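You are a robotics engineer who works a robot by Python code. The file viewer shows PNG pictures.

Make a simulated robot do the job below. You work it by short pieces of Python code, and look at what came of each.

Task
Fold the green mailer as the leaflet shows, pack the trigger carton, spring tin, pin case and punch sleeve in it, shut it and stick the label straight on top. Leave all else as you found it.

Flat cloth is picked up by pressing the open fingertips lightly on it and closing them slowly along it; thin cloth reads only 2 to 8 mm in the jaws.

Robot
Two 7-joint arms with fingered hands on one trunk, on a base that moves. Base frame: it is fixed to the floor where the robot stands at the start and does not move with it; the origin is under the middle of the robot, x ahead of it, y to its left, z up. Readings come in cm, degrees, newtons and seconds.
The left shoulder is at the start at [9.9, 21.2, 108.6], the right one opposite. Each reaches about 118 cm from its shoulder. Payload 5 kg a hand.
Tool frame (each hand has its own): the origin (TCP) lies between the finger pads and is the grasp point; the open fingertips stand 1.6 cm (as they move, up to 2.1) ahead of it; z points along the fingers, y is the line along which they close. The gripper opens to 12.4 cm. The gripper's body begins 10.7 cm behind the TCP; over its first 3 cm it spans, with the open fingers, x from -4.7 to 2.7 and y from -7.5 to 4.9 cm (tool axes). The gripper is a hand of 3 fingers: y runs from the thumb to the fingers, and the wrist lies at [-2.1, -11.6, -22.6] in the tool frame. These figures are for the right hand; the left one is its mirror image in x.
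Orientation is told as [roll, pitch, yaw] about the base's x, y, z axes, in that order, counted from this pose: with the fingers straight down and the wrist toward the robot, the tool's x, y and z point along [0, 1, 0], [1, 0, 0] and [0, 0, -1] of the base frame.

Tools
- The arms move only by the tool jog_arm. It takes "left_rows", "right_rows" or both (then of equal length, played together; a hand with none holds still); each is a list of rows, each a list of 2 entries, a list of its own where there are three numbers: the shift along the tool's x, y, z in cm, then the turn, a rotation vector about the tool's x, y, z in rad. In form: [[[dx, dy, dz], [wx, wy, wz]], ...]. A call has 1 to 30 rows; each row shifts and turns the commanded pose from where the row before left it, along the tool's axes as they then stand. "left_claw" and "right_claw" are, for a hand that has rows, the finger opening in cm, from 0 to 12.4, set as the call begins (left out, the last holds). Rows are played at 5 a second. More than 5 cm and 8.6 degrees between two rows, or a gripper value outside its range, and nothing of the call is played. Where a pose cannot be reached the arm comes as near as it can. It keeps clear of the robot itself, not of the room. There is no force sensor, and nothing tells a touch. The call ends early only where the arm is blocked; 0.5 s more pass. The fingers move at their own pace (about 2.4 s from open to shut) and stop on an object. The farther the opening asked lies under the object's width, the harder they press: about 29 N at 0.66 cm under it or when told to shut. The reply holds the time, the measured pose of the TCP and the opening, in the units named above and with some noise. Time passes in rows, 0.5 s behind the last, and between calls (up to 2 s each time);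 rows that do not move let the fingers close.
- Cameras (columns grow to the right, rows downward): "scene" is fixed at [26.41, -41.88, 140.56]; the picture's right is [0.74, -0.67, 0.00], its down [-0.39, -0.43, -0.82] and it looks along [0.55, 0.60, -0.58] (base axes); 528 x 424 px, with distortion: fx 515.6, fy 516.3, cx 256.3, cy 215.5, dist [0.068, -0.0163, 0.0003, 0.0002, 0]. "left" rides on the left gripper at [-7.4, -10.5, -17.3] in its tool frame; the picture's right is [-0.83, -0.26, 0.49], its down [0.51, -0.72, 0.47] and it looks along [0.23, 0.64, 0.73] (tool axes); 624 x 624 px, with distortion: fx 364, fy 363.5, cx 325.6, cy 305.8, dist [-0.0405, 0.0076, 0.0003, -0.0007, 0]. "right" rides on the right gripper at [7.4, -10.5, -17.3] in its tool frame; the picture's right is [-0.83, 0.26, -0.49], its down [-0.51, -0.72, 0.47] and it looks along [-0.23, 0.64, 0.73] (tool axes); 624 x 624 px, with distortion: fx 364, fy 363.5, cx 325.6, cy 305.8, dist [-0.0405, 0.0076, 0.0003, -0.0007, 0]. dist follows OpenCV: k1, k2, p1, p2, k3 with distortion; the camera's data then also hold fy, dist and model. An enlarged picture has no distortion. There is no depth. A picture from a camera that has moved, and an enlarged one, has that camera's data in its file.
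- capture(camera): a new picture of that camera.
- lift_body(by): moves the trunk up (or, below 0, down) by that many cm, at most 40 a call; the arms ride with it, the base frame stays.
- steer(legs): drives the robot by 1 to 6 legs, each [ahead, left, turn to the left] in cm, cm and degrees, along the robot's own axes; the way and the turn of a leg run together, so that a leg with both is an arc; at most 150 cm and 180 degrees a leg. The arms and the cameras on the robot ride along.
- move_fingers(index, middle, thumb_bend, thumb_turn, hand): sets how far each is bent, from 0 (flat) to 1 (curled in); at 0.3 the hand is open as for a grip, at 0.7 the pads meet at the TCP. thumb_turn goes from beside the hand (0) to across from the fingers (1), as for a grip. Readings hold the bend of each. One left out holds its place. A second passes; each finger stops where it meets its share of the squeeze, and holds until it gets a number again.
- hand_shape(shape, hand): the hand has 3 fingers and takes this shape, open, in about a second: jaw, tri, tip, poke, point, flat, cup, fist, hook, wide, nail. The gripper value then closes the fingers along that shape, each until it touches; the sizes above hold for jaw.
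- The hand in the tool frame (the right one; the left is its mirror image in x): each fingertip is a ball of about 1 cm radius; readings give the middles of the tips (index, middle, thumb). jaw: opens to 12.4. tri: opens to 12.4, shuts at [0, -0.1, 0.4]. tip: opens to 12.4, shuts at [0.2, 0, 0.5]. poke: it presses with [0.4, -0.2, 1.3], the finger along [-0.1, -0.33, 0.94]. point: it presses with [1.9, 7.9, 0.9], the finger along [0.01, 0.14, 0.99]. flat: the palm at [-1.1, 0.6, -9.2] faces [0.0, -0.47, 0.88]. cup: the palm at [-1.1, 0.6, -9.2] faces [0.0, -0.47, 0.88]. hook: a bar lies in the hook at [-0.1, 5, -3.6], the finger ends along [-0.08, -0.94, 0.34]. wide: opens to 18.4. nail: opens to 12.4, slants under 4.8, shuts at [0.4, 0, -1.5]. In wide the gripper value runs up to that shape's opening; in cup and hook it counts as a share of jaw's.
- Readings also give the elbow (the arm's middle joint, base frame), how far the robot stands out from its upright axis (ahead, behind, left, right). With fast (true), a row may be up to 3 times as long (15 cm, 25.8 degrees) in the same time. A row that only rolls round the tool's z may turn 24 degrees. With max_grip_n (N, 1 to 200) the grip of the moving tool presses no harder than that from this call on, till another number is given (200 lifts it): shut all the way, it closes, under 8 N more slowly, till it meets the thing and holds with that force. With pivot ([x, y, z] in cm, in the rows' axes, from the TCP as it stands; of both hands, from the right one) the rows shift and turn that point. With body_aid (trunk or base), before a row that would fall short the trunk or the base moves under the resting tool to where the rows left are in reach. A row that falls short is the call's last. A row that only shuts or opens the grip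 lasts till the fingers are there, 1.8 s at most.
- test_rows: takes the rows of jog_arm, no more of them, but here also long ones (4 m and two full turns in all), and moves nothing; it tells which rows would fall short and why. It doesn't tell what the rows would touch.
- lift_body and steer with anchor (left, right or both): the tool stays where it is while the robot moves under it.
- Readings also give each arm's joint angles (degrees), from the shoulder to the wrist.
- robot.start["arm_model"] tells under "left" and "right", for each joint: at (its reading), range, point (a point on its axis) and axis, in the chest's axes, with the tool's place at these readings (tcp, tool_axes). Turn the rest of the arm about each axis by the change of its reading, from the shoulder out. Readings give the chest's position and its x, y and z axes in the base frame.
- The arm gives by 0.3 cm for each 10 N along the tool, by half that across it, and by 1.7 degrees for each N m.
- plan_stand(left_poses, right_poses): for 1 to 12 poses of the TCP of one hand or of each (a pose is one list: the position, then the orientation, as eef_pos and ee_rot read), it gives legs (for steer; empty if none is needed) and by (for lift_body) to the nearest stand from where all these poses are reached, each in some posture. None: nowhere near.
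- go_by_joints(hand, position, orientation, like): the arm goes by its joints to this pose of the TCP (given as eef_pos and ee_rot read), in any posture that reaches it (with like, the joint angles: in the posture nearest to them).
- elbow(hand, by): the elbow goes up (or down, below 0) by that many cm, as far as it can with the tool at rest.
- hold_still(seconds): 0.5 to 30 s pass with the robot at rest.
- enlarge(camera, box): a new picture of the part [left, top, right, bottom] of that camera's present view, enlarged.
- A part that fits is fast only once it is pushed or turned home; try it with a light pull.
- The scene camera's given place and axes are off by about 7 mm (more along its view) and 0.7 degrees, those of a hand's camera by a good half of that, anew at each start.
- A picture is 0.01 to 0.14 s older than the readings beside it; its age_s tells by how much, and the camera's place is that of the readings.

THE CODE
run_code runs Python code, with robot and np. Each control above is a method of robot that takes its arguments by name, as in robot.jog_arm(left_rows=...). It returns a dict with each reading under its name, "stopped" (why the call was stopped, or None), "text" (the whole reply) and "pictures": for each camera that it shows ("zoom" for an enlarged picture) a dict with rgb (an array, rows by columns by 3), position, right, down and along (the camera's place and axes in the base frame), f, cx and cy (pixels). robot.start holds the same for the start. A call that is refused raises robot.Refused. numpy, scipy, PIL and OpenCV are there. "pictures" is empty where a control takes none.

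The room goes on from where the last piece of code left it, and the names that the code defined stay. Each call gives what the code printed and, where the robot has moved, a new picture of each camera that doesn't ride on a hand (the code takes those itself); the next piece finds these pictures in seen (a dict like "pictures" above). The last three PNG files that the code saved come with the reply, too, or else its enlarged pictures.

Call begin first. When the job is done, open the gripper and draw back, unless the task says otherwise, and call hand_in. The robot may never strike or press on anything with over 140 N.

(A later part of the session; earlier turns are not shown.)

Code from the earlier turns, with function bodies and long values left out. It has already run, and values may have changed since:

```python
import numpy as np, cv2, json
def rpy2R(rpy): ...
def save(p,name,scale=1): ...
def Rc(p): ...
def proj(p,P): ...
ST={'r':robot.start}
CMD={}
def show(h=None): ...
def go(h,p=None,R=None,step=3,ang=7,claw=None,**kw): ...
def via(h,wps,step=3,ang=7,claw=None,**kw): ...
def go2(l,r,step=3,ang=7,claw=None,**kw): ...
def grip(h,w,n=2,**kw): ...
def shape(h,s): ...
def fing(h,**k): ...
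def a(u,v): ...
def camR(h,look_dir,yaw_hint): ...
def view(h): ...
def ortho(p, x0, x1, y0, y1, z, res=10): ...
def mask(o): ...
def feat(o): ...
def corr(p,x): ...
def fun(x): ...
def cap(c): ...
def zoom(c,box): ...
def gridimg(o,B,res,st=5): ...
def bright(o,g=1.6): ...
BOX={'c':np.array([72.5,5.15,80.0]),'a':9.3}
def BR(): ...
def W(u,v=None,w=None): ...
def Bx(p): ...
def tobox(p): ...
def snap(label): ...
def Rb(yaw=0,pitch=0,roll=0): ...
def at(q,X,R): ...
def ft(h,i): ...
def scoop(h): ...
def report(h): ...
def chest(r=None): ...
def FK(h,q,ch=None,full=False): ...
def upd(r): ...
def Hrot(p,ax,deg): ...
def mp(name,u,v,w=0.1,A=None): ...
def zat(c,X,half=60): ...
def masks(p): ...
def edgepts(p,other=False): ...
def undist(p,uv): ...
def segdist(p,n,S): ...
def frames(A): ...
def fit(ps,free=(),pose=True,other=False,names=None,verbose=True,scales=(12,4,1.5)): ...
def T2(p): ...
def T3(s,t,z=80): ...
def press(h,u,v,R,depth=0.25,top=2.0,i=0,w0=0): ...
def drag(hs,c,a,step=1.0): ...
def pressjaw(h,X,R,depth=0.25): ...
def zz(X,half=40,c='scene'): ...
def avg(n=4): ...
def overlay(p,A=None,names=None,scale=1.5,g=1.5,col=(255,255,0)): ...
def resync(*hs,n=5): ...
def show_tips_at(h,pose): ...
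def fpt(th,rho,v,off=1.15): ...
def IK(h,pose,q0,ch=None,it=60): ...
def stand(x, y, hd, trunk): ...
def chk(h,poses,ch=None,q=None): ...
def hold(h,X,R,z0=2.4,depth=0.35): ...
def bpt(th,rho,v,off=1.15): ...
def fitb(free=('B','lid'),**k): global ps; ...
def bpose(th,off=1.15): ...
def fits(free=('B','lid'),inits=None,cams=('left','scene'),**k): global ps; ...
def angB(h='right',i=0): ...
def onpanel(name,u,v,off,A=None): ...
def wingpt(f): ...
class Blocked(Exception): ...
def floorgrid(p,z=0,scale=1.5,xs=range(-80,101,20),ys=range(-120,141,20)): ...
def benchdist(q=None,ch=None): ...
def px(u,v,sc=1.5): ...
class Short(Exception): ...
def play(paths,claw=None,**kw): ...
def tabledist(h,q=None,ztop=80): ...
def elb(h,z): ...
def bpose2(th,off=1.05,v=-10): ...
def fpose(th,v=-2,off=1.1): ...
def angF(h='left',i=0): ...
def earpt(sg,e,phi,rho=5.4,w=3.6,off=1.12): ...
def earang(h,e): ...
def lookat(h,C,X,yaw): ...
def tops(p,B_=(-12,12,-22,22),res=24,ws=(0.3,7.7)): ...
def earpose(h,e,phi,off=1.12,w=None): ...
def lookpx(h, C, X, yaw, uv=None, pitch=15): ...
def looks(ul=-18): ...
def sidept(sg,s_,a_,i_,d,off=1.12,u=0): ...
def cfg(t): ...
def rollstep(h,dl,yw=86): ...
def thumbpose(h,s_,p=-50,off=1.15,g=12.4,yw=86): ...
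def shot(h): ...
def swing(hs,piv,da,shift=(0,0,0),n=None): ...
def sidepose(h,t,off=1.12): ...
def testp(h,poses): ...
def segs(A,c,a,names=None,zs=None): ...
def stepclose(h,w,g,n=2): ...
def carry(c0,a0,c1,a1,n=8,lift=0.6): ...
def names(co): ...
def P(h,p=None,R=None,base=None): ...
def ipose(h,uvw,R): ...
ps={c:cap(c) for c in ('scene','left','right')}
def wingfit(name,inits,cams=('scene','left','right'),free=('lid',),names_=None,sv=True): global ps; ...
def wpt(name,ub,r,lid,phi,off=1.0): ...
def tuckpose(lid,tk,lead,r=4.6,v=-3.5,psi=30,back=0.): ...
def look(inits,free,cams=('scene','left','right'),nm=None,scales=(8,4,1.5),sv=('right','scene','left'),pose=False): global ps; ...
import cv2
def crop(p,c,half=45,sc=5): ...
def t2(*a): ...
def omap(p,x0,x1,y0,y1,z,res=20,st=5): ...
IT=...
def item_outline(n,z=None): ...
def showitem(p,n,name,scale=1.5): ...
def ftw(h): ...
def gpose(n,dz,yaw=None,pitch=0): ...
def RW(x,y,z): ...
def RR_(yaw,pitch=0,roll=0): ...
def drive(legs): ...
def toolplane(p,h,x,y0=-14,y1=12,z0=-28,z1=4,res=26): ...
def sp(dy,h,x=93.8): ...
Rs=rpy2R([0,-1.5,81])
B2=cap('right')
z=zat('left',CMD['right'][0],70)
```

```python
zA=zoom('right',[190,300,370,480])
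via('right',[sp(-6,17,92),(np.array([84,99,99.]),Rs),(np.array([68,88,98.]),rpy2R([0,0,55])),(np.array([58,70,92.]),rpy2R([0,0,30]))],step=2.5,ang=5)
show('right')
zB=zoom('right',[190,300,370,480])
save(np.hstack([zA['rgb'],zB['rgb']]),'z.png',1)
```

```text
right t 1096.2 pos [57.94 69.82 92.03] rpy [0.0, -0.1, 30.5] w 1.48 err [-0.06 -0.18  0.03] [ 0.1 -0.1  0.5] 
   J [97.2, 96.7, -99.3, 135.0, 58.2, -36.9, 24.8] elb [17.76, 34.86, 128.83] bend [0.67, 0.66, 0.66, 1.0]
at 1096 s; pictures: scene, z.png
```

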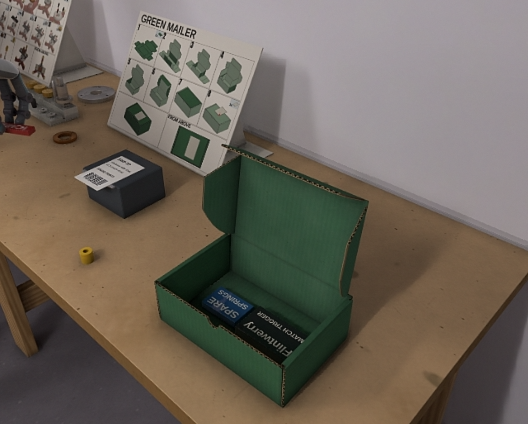

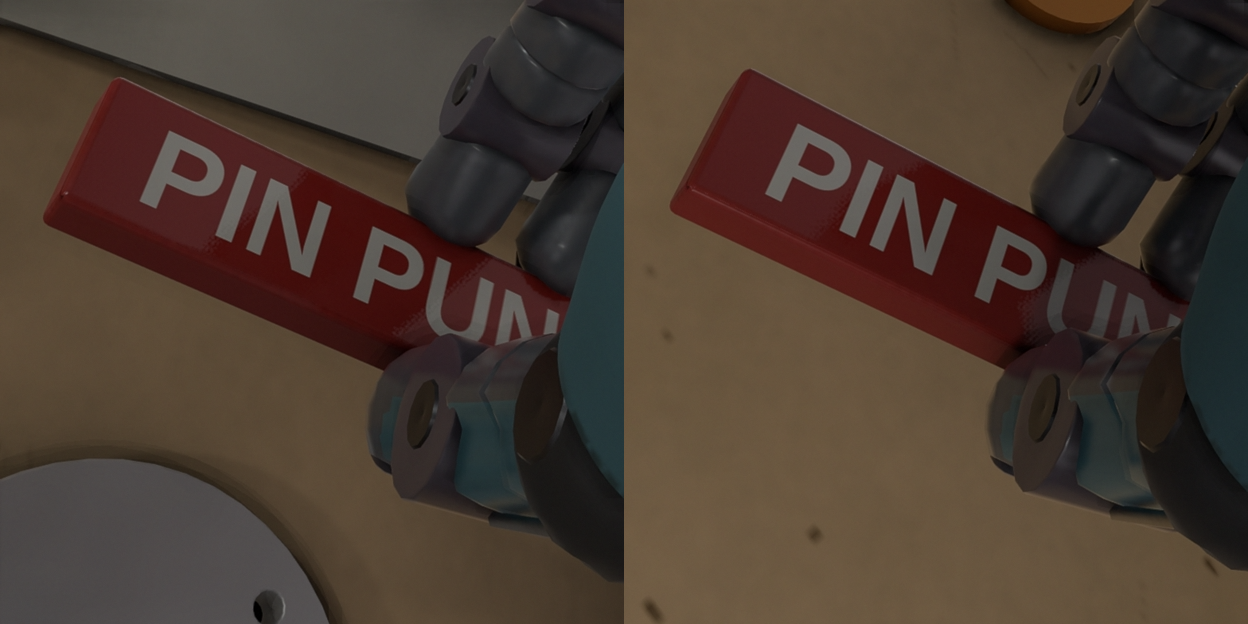

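```python
Rq=rpy2R([0,0,30])
go('right',np.array([58,70,83.]),Rq,step=2.5); show('right')
zB=zoom('right',[190,300,370,480])
go('right',np.array([58,70,81.75]),Rq,step=0.4); show('right'); print(ftw('right'))
zC=zoom('right',[190,300,370,480])
grip('right',4,5)
go('right',np.array([58,70,87]),Rq,step=1.5)
B1=cap('right')
save(np.hstack([zB['rgb'],zC['rgb']]),'z.png',1)
save(omap(B1,46,70,58,82,81.05,30,2),'m.png',1)
show('left')
```

```text
right t 1097.6 pos [57.98 70.01 82.92] rpy [0.0, 0.1, 30.4] w 1.48 err [-0.02  0.01 -0.08] [-0.1  0.1  0.4] 
   J [90.2, 91.0, -104.9, 129.4, 40.5, -29.0, 37.5] elb [21.95, 34.99, 127.34] bend [0.67, 0.66, 0.66, 1.0]
right t 1098.6 pos [58.04 69.92 81.71] rpy [0.0, 0.1, 30.4] w 1.76 err [ 0.04 -0.08 -0.04] [-0.1  0.1  0.4] 
   J [89.2, 90.2, -105.4, 128.5, 37.9, -28.2, 39.6] elb [22.5, 35.08, 127.17] bend [0.67, 0.67, 0.62, 1.0]
[[58.83, 71.29, 81.26], [60.21, 69.46, 81.35], [55.97, 68.76, 81.3]]
left t 1102.0 pos [ 57.82 128.24 102.13] rpy [0.1, -5.1, -25.0] w 3.23 err [-0.18  0.24  0.13] [ 0.  -0.1  0. ] 
   J [127.6, 76.4, -116.5, 141.8, 51.9, -48.2, 49.6] elb [21.51, 171.75, 131.71] bend [0.6, 0.61, 0.58, 1.0]
at 1102 s; pictures: scene, z.png, m.png
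```

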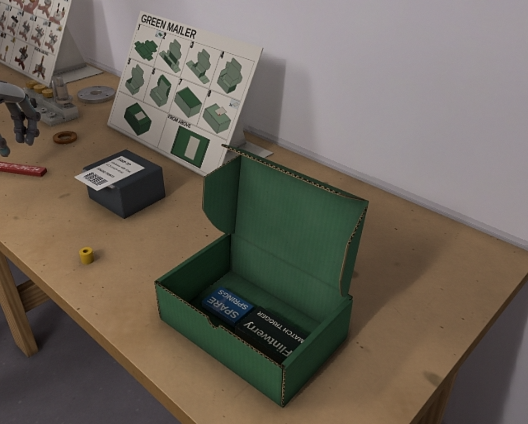

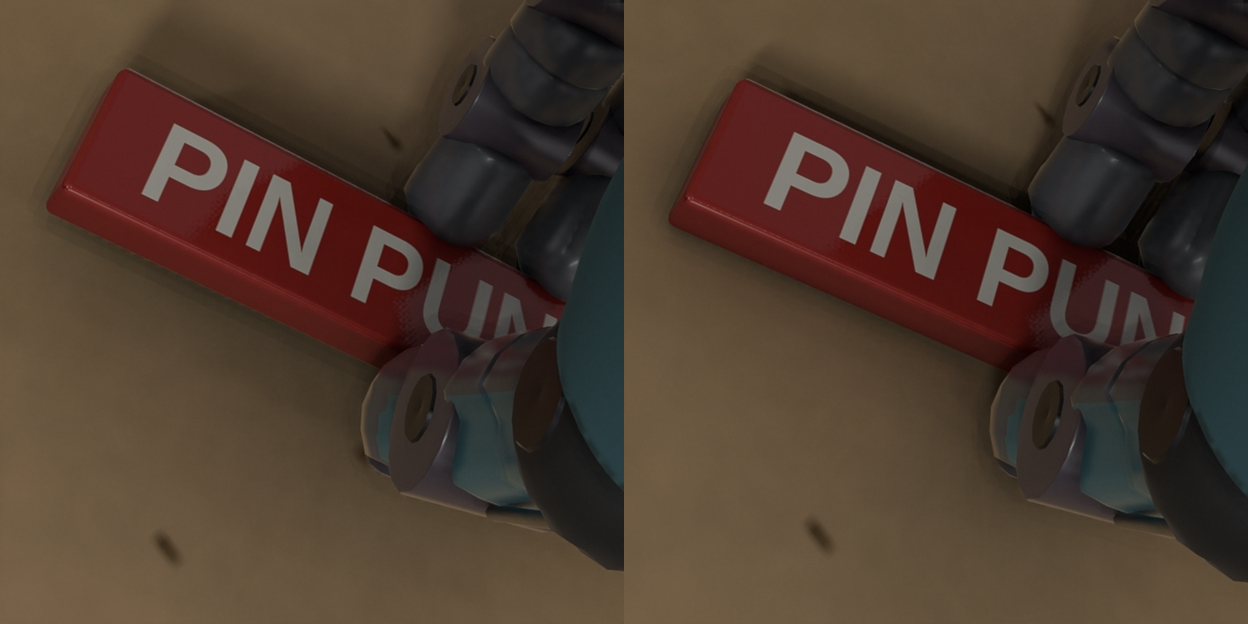

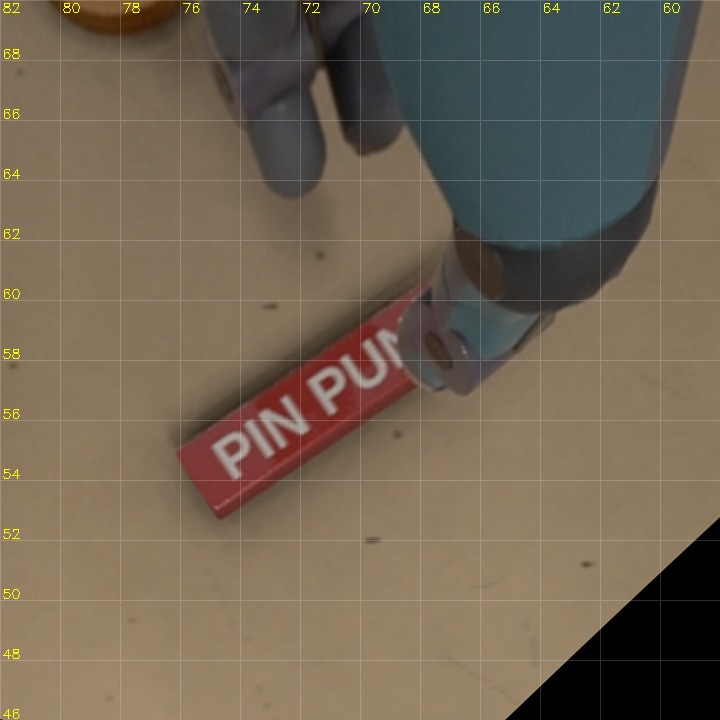

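```python
IT['sleeve'].update(c=np.array([57.57,70.2]),yaw=34.3); 
Rq=rpy2R([0,0,34.3]); g_=np.array([*IT['sleeve']['c'],0])+Rq[:,0]*0.2
go('right',g_+[0,0,83.5],Rq,step=1.5,claw=3.4); go('right',g_+[0,0,81.35],Rq,step=0.5); print(ftw('right')); show('right')
grip('right',0,9,max_grip_n=7); print(ftw('right')); show('right')
go('right',g_+[0,0,82.6],Rq,step=0.5); show('right')
zB=zoom('right',[190,300,370,480])
for k in range(3):
    upd(robot.hold_still(seconds=5)); print(ST['r']['right_gripper_width'],ST['r']['right_fingertips'],ST['r']['left_gripper_width'])
zC=zoom('right',[190,300,370,480])
save(np.hstack([zB['rgb'],zC['rgb']]),'z.png',1)
```

```text
[[59.02, 72.51, 81.08], [60.6, 70.6, 81.08], [55.13, 68.71, 81.29]]
right t 1104.5 pos [57.41 70.33 81.56] rpy [-0.1, 0.1, 34.4] w 3.41 err [-0.05 -0.04  0.21] [-0.1  0.   0.1] 
   J [86.3, 90.2, -102.6, 128.2, 42.8, -26.4, 31.6] elb [22.49, 35.15, 126.95] bend [0.6, 0.59, 0.59, 1.0]
[[58.13, 71.93, 81.13], [59.52, 69.76, 81.17], [55.24, 68.79, 81.33]]
right t 1106.4 pos [57.33 70.25 81.7 ] rpy [0.0, 0.5, 34.5] w 1.49 err [-0.13 -0.12  0.35] [-0.3  0.4  0.2] 
   J [86.4, 90.3, -102.5, 128.3, 43.6, -27.0, 31.0] elb [22.49, 35.15, 126.95] bend [0.66, 0.66, 0.63, 1.0]
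right t 1107.4 pos [57.45 70.19 82.5 ] rpy [-0.1, 0.0, 34.5] w 1.45 err [-0.01 -0.18 -0.1 ] [-0.1 -0.1  0.2] 
   J [86.6, 91.0, -101.8, 128.9, 44.4, -27.0, 30.3] elb [22.01, 35.45, 127.78] bend [0.66, 0.66, 0.63, 1.0]
1.58 [[0.93, 1.62, 0.56], [-1.46, 1.5, 0.49], [0.02, -2.39, 0.47]] 3.23
1.49 [[0.93, 1.62, 0.56], [-1.53, 1.54, 0.58], [0.02, -2.39, 0.47]] 3.23
1.51 [[0.93, 1.62, 0.56], [-1.67, 1.53, 0.54], [0.02, -2.39, 0.47]] 3.23
at 1122 s; pictures: scene, z.png
```

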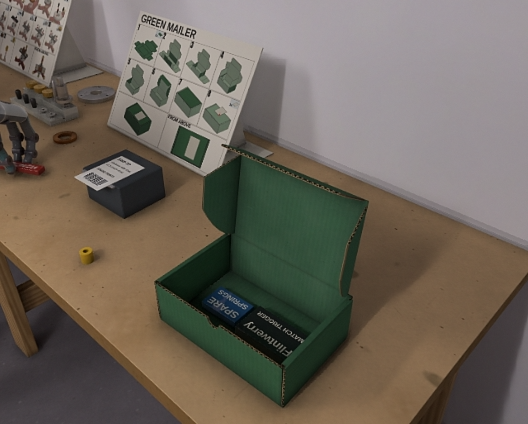

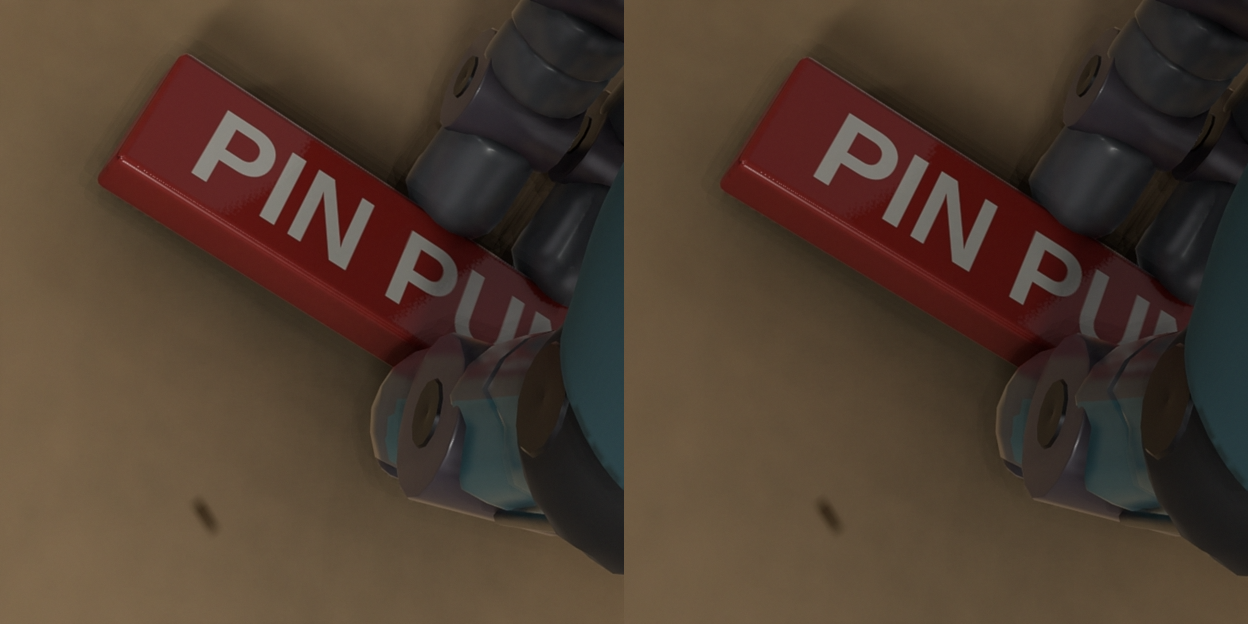

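```python
go('right',g_+[0,0,90],Rq,step=2)
go('right',RW(54,-27,96),RR_(25,0),step=2.5,ang=5)
go('left',RW(52,32,99),RR_(-25,-3),step=2.5,ang=5)
show('left');show('right');print(ST['r']['stands out'])
r=drive([[-19.5,-68,0],[-4,-35,0]])
show('left');show('right')
look({},('lid','tuck','wR'),pose=True,sv=('right','left'))
```

```text
left t 1127.0 pos [ 57.01 139.84  99.13] rpy [0.1, -3.1, -19.8] w 3.24 err [-0.09  0.23  0.13] [ 0.1 -0.1  0.1] 
   J [124.6, 89.6, -115.5, 136.5, 60.0, -45.2, 32.4] elb [11.19, 172.54, 128.37] bend [0.6, 0.61, 0.58, 1.0]
right t 1127.0 pos [64.09 81.11 95.83] rpy [0.1, -0.3, 30.2] w 1.51 err [-0.25  0.09 -0.17] [ 0.2 -0.2  0.1] 
   J [98.3, 80.4, -91.9, 134.7, 53.8, -49.8, 40.7] elb [30.87, 37.07, 126.53] bend [0.66, 0.66, 0.63, 1.0]
[61.1, 26.0, 77.1, 75.8]
None [-5.76, -0.93, 5.8] [61.2, 26.0, 77.2, 75.7]
left resync [ 0.08 -0.09  0.05] [ 0.1 -0.   0. ] sd [0.06 0.14 0.05]
right resync [ 0.16 -0.16  0.13] [0.1 0.  0. ] sd [0.08 0.06 0.08]
left t 1140.2 pos [42.96 36.43 99.24] rpy [0.2, -3.0, -19.2] w 3.22 err [-0.01  0.23 -0.02] [ 0. -0. -0.] 
   J [124.1, 89.6, -114.9, 136.4, 60.1, -45.3, 32.3] elb [-3.21, 68.91, 128.66] bend [0.6, 0.6, 0.58, 1.0]
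right t 1140.2 pos [ 51.08 -22.46  96.06] rpy [0.2, -0.3, 30.7] w 1.51 err [ 0.17 -0.06  0.07] [0. 0. 0.] 
   J [97.9, 80.3, -91.5, 134.5, 54.0, -49.9, 40.5] elb [18.11, -66.41, 126.2] bend [0.66, 0.66, 0.63, 1.0]
fit c [64.37 -0.64 80.  ] a 6.99 table [64.15 -5.36] {'lid': -2.0, 'tuck': 68.9, 'wR': 80.0} med 0.57 inl 0.69
at 1140 s; pictures: scene, o_right.png, o_left.png
```

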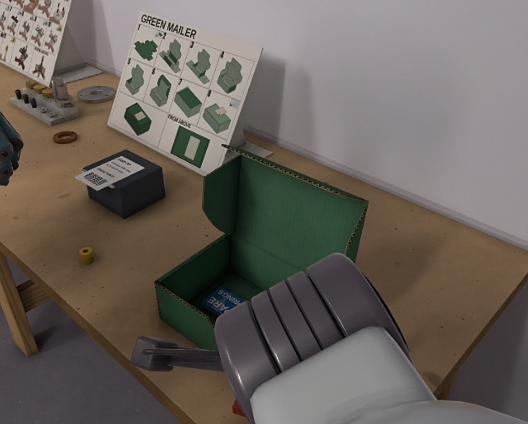

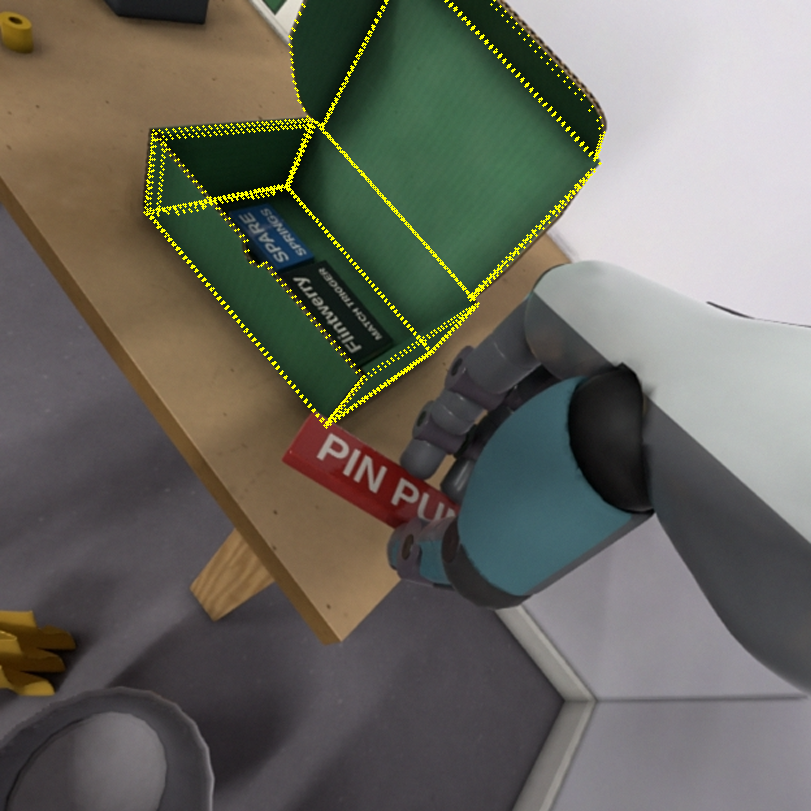

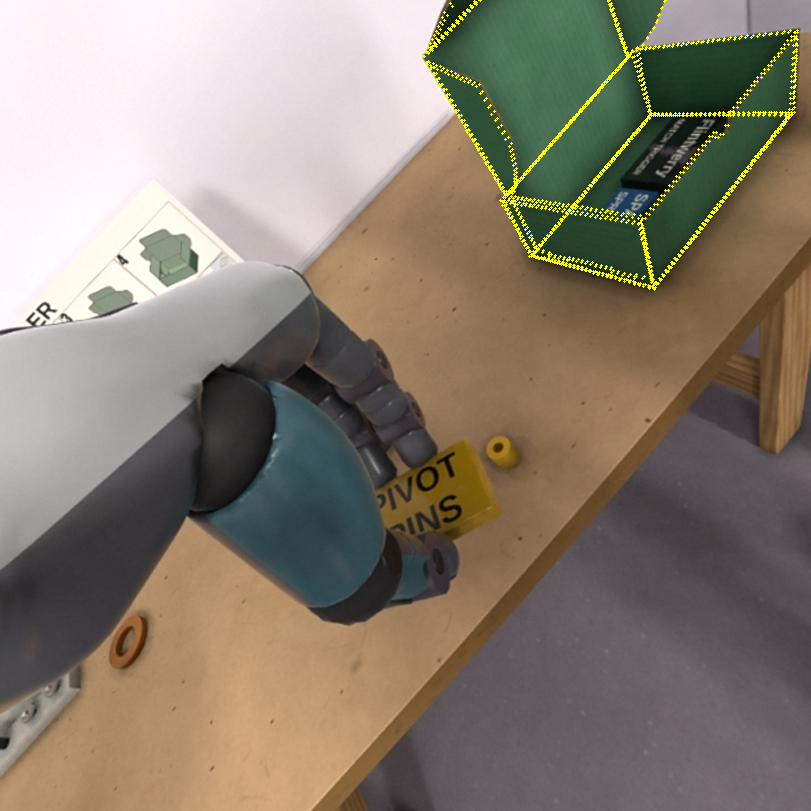

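```python
Rp=Rb(0,0)
wps=[(np.array([52,26,98.]),rpy2R([0,0,-12])),(np.array([57,12,97.]),Rb(-5,0)),(W(-3,6.1,14),Rp),(W(-1,6.1,11.5),Rp),(W(0.2,6.1,9),Rp),(W(0.2,6.1,5),Rp)]
via('left',wps,step=2.5); go('left',W(0.2,6.1,3.05),Rp,step=0.5); report('left'); show('left')
L1=cap('left')
grip('left',4.8,5); report('left')
via('left',[(W(0.2,6.1,6.5),Rp)],step=1)
via('left',[(W(0,6,10),Rp),(W(-3,6,14),Rp),(W(-7,10,17),Rp),(W(-6,24,18),Rb(-25,0))],step=3)
look({},(),sv=('right',)); save(L1['rgb'],'l.png',1.3); save(ps['left']['rgb'],'l2.png',1.3)
```

```text
left tips(box) [[2.53, 5.47, 2.69], [2.77, 7.84, 2.64], [-2.58, 6.13, 2.85]] err [0.   0.17 0.11] ft [[-0.8, 2.31, 0.48], [1.57, 2.55, 0.52], [-0.14, -2.8, 0.31]]
left t 1146.4 pos [63.83  5.61 83.16] rpy [-0.2, -0.1, 7.0] w 3.28 err [0.   0.17 0.11] [-0.2 -0.1  0. ] 
   J [105.2, 28.6, -111.2, 106.6, 36.3, -68.7, 98.1] elb [38.89, 45.04, 122.59] bend [0.6, 0.6, 0.58, 1.0]
left tips(box) [[3.53, 5.43, 2.48], [3.57, 7.87, 2.64], [-3.4, 6.23, 2.69]] err [-0.07  0.13 -0.02] ft [[-0.81, 3.38, 0.55], [1.63, 3.42, 0.38], [-0.01, -3.55, 0.34]]
at 1152 s; pictures: scene, o_right.png, l.png, l2.png
```

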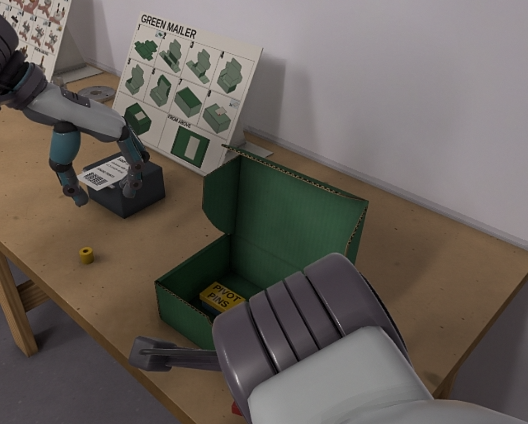

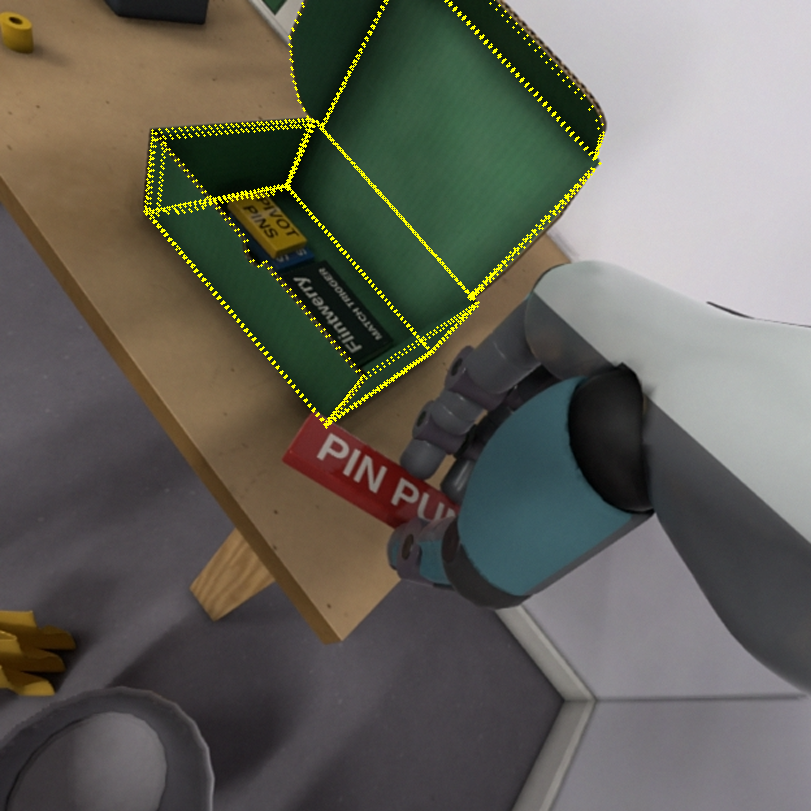

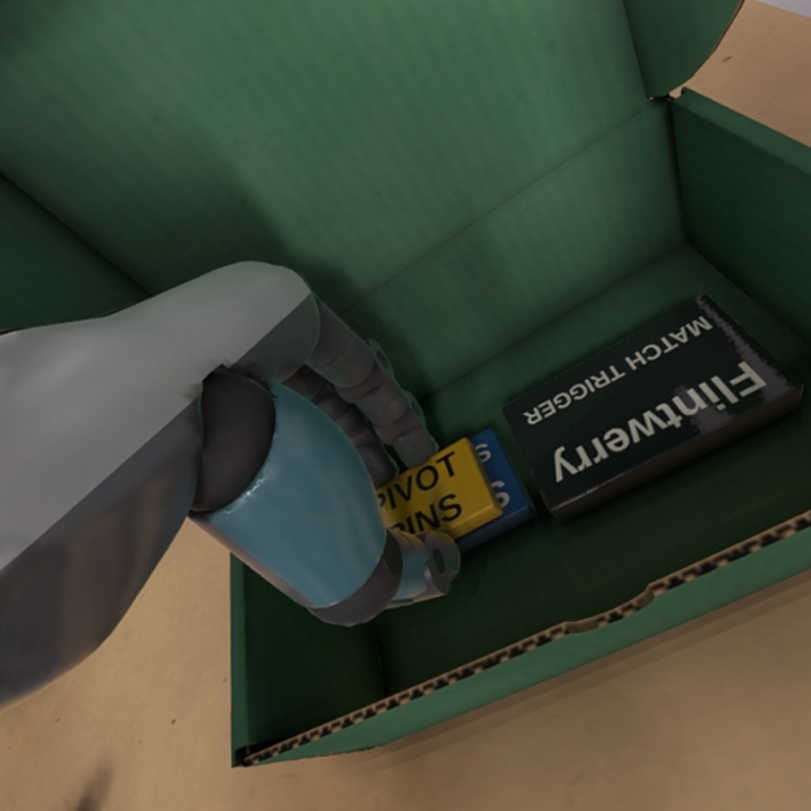

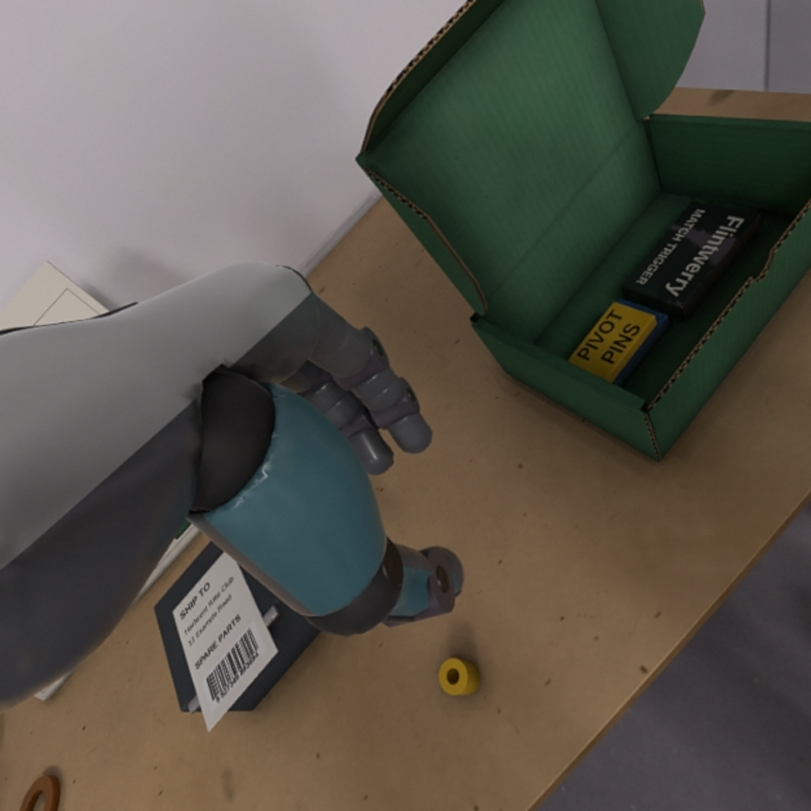

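```python
wps=[(W(-5,-10,15),Rb(12,0)),(W(-3,-3.5,14),Rp),(W(-1,-3.5,11.5),Rp),(W(0.3,-3.5,9),Rp),(W(0.3,-3.5,5),Rp)]
via('right',wps,step=2); 
z1=zat('left',W(0,-3,3),70)
go('right',W(0.3,-3.5,3.4),Rp,step=0.4); report('right'); show('right')
z2=zat('left',W(0,-3,3),70)
save(np.hstack([z1['rgb'],z2['rgb']]),'z.png',1)
```

```text
right tips(box) [[2.01, -2.51, 3.31], [1.93, -5.11, 3.34], [-2.0, -3.42, 3.39]] err [0.09 0.07 0.47] ft [[0.93, 1.62, 0.56], [-1.67, 1.53, 0.54], [0.02, -2.39, 0.47]]
right t 1157.6 pos [65.18 -4.01 83.87] rpy [-0.1, -0.2, 7.0] w 1.59 err [0.09 0.07 0.47] [-0.1 -0.2  0. ] 
   J [90.0, 43.8, -92.0, 110.5, 32.0, -68.5, 78.2] elb [39.42, -48.29, 115.38] bend [0.66, 0.67, 0.63, 1.0]
at 1158 s; pictures: scene, z.png
```

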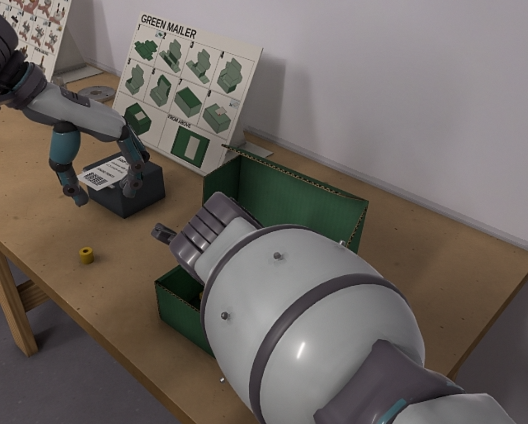

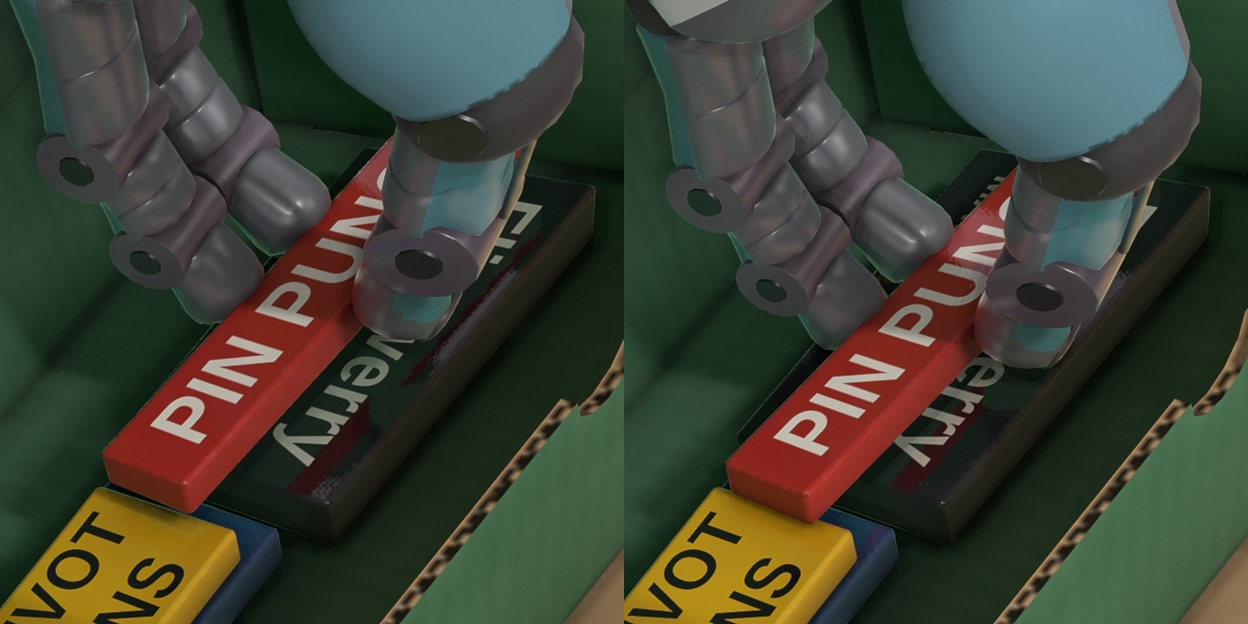

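```python
go('right',W(0.3,-3.5,4.9),Rp,step=0.5)
def boxmap(p,w,B_=(-9,10,-14,14),res=30):
    us=np.arange(B_[1],B_[0],-1/res); vs=np.arange(B_[3],B_[2],-1/res)
    V,U=np.meshgrid(vs,us); Q=BOX['c']+np.stack([U.ravel(),V.ravel(),np.full(U.size,w)],1)@BR().T
    uv=np.array(proj(p,Q))[:,:2].astype(np.float32)
    im=cv2.remap(p['rgb'],uv[:,0].reshape(U.shape),uv[:,1].reshape(U.shape),cv2.INTER_CUBIC)
    im=np.clip(255*(im/255.)**0.65,0,255).astype(np.uint8).copy()
    ov=im.copy()
    for v_ in range(int(B_[2])+int(B_[2])%2,int(B_[3]),2):
        c=int((B_[3]-v_)*res); cv2.line(ov,(c,0),(c,im.shape[0]),(255,255,0),1); cv2.putText(im,str(v_),(c+2,12),0,0.4,(255,255,0),1)
    for u_ in range(int(B_[0])+int(B_[0])%2,int(B_[1]),2):
        c=int((B_[1]-u_)*res); cv2.line(ov,(0,c),(im.shape[1],c),(255,255,0),1); cv2.putText(im,str(u_),(2,c-2),0,0.4,(255,255,0),1)
    return cv2.addWeighted(im,0.75,ov,0.25,0)
pl,pr=cap('left'),cap('right')
save(np.vstack([boxmap(pl,2.65),boxmap(pr,2.65)]),'m.png',1)
save(np.vstack([boxmap(pl,4.35),boxmap(pr,4.35)]),'m2.png',1)
```

```text
at 1159 s; pictures: scene, m.png, m2.png
```

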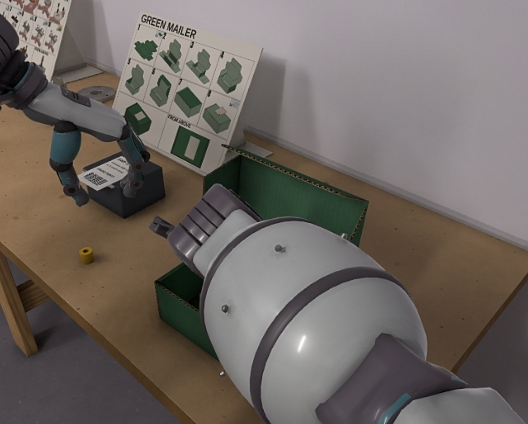

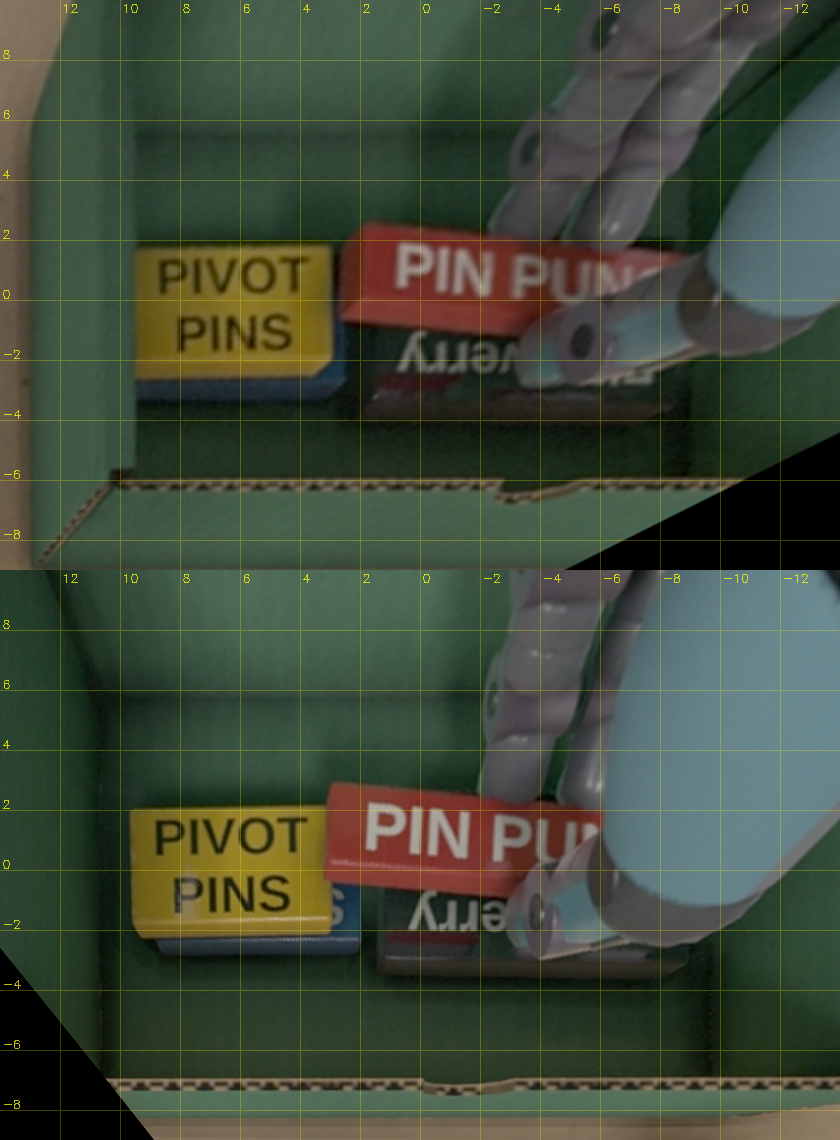

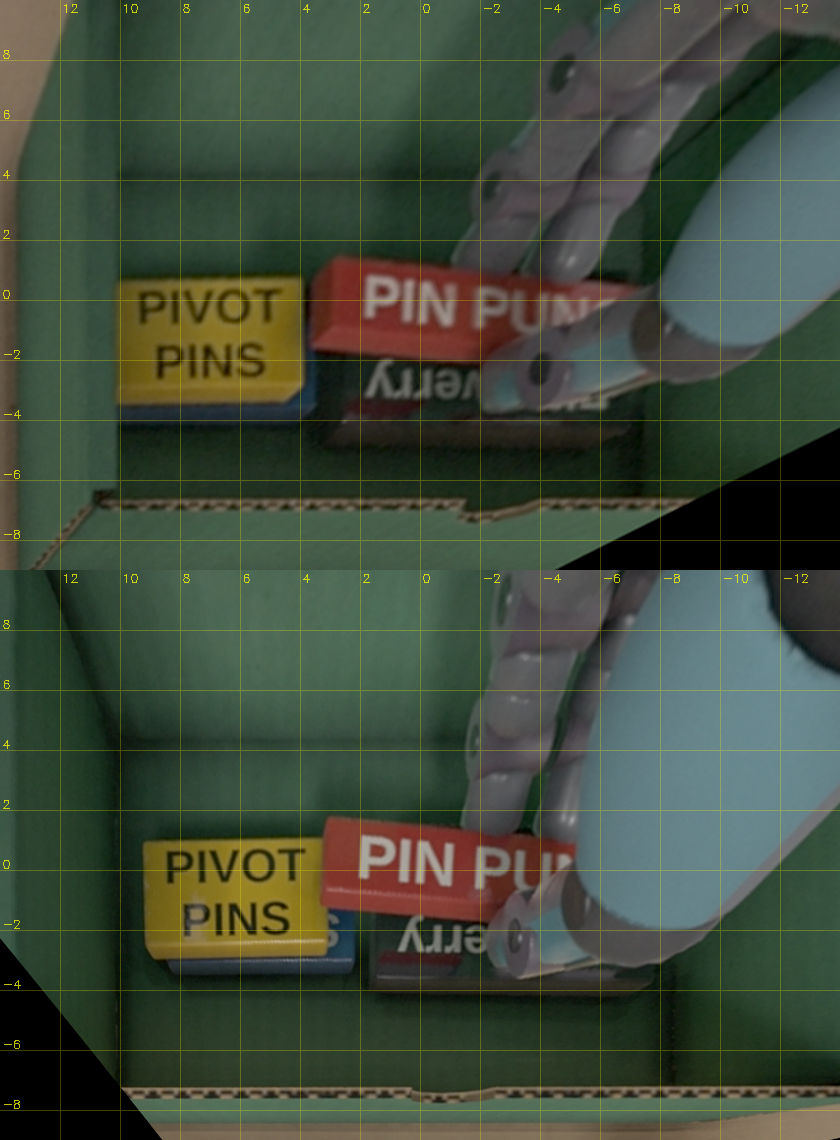

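```python
Rp2=Rb(4,0)
go('right',W(0.2,-4.0,4.9),Rp2,step=0.5); go('right',W(0.2,-4.0,3.75),Rp2,step=0.4); report('right')
grip('right',3.4,5); report('right')
go('right',W(0.2,-4.0,7),Rp2,step=1)
via('right',[(W(0,-4,10),Rp),(W(-3,-4,14),Rp),(W(-7,-10,17),Rb(10,0)),(W(-6,-22,18),Rb(25,0))],step=3)
look({},('lid','tuck','wR','wL'),pose=True,sv=())
save(np.vstack([boxmap(ps['left'],2.9),boxmap(ps['right'],2.9)]),'m.png',1)
z=zat('scene',W(0,0,3),75); save(z['rgb'],'z.png',1.4)
```

```text
right tips(box) [[1.73, -2.94, 3.2], [1.82, -5.54, 3.23], [-2.21, -4.13, 3.29]] err [-0.03  0.02  0.01] ft [[0.93, 1.62, 0.56], [-1.67, 1.53, 0.54], [0.02, -2.39, 0.47]]
right tips(box) [[2.74, -2.92, 3.31], [2.98, -5.37, 3.29], [-2.64, -4.16, 3.43]] err [-0.02  0.03  0.  ] ft [[0.87, 2.62, 0.44], [-1.59, 2.69, 0.47], [0.01, -2.83, 0.32]]
fit c [64.45 -0.63 80.  ] a 6.97 table [64.23 -5.35] {'lid': -1.1, 'tuck': 67.4, 'wR': 79.0, 'wL': 80.0} med 0.88 inl 0.64
at 1167 s; pictures: scene, m.png, z.png
```

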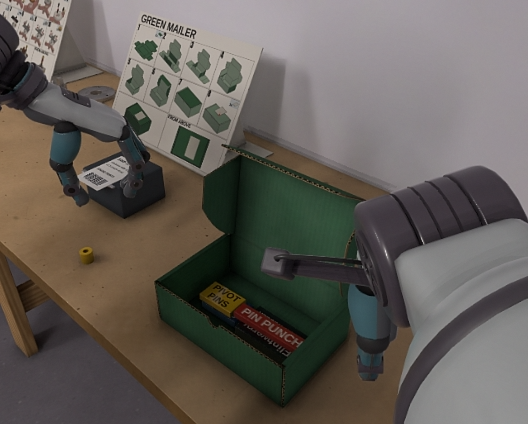

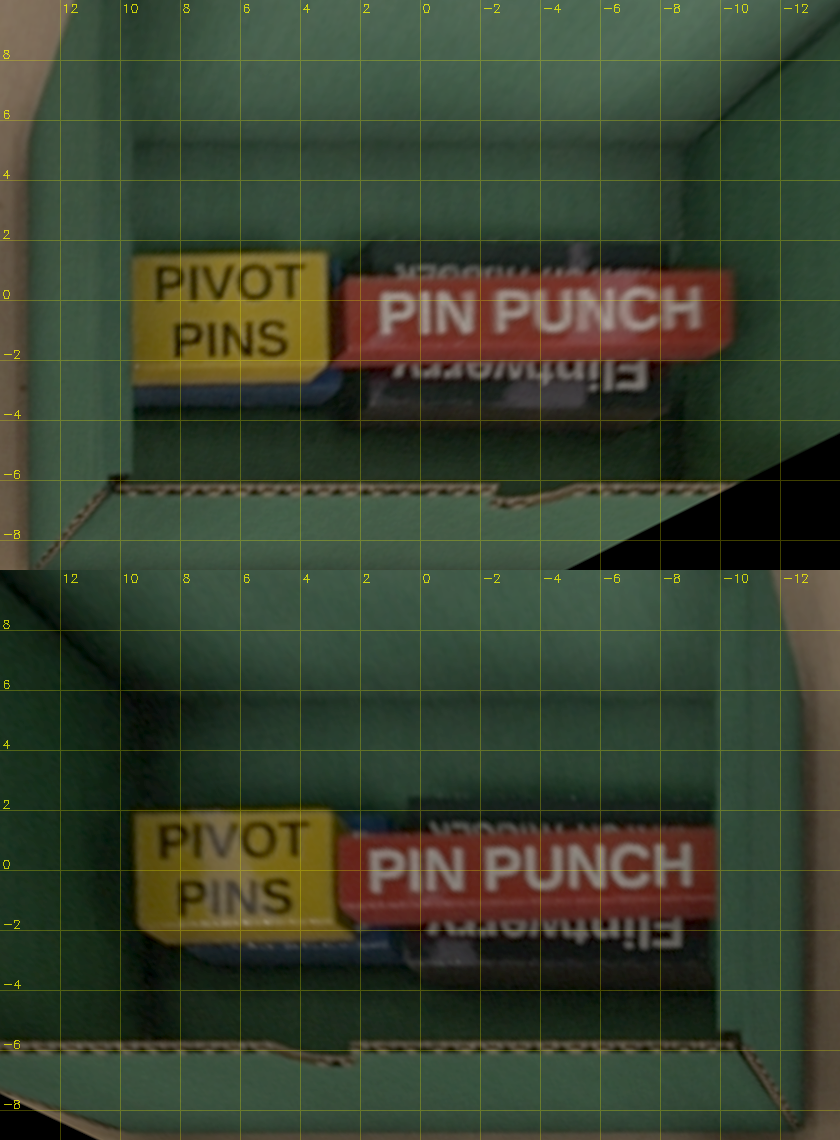

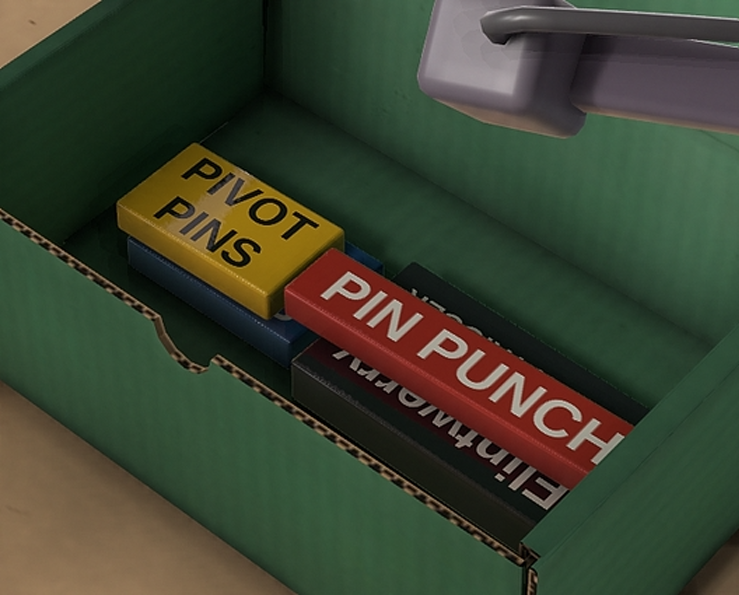

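```python
r=robot.jog_arm(left_rows=[[[0,0,0],[0,0,0]]],right_rows=[[[0,0,0],[0,0,0]]],max_grip_n=200); upd(r)
RL=Rb(-80,-22); RR=Rb(80,-22)
go2(ipose('left',(0,20,19),RL),ipose('right',(0,-20,19),RR),step=3)
shape('left','point'); shape('right','point')
show('left');show('right')
def wingposes(lid,phi,ub=25.6,r=5.2,off=1.0):
    return {h:ipose(h,wpt(n,ub,r,lid,phi,off),R_) for h,n,R_ in (('left','wL',RL),('right','wR',RR))}
for l_,p_ in ((-1,79),(-1,105),(20,105),(35,105),(50,105)): print(l_,p_,wpt('wL',25.6,5.2,l_,p_).round(2))
w0=wingposes(-1,79,off=2.2)
go2(w0['left'],w0['right'],step=2)
report('left');report('right')
look({},('lid','tuck','wR','wL'),pose=True)
```

```text
left t 1173.3 pos [61.73 26.65 95.91] rpy [0.1, -22.0, -73.1] w 0.0 err [-0.03  0.04 -0.21] [ 0.  -0.1 -0. ] 
   J [97.4, 61.1, -90.7, 94.9, 140.1, -44.5, -75.8] elb [19.13, 63.29, 122.33] bend [0.28, 1.0, 1.0, 0.86]
right t 1173.3 pos [ 68.36 -27.55  95.92] rpy [-0.2, -21.9, 87.1] w 0.0 err [-0.04  0.16 -0.2 ] [-0.1 -0.2  0.1] 
   J [88.5, 64.5, -77.4, 82.1, 141.4, -62.7, -85.3] elb [28.42, -60.63, 120.87] bend [0.25, 0.98, 1.0, 0.61]
-1 79 [ 4.78 13.12 18.45]
-1 105 [ 4.35 10.76 18.5 ]
20 105 [ 0.84 10.76 16.31]
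35 105 [-1.06 10.76 14.04]
50 105 [-2.32 10.76 11.36]
left tips(box) [[5.06, 14.32, 18.32], [6.58, 25.38, 21.41], [3.86, 19.26, 19.75]] err [ 0.11  0.15 -0.17] ft [[-1.97, 7.82, -0.03], [1.4, -0.89, -6.87], [-2.32, 3.65, -3.25]]
right tips(box) [[5.06, -14.07, 18.2], [6.42, -25.14, 21.5], [3.89, -18.86, 19.83]] err [ 0.01  0.14 -0.14] ft [[1.88, 7.76, 0.1], [-1.38, -0.91, -6.94], [2.2, 3.8, -3.25]]
fit c [64.23 -0.51 80.  ] a 6.76 table [64.02 -5.22] {'lid': -1.7, 'tuck': 68.0, 'wR': 75.7, 'wL': 81.1} med 0.80 inl 0.71
at 1175 s; pictures: scene, o_right.png, o_scene.png, o_left.png
```

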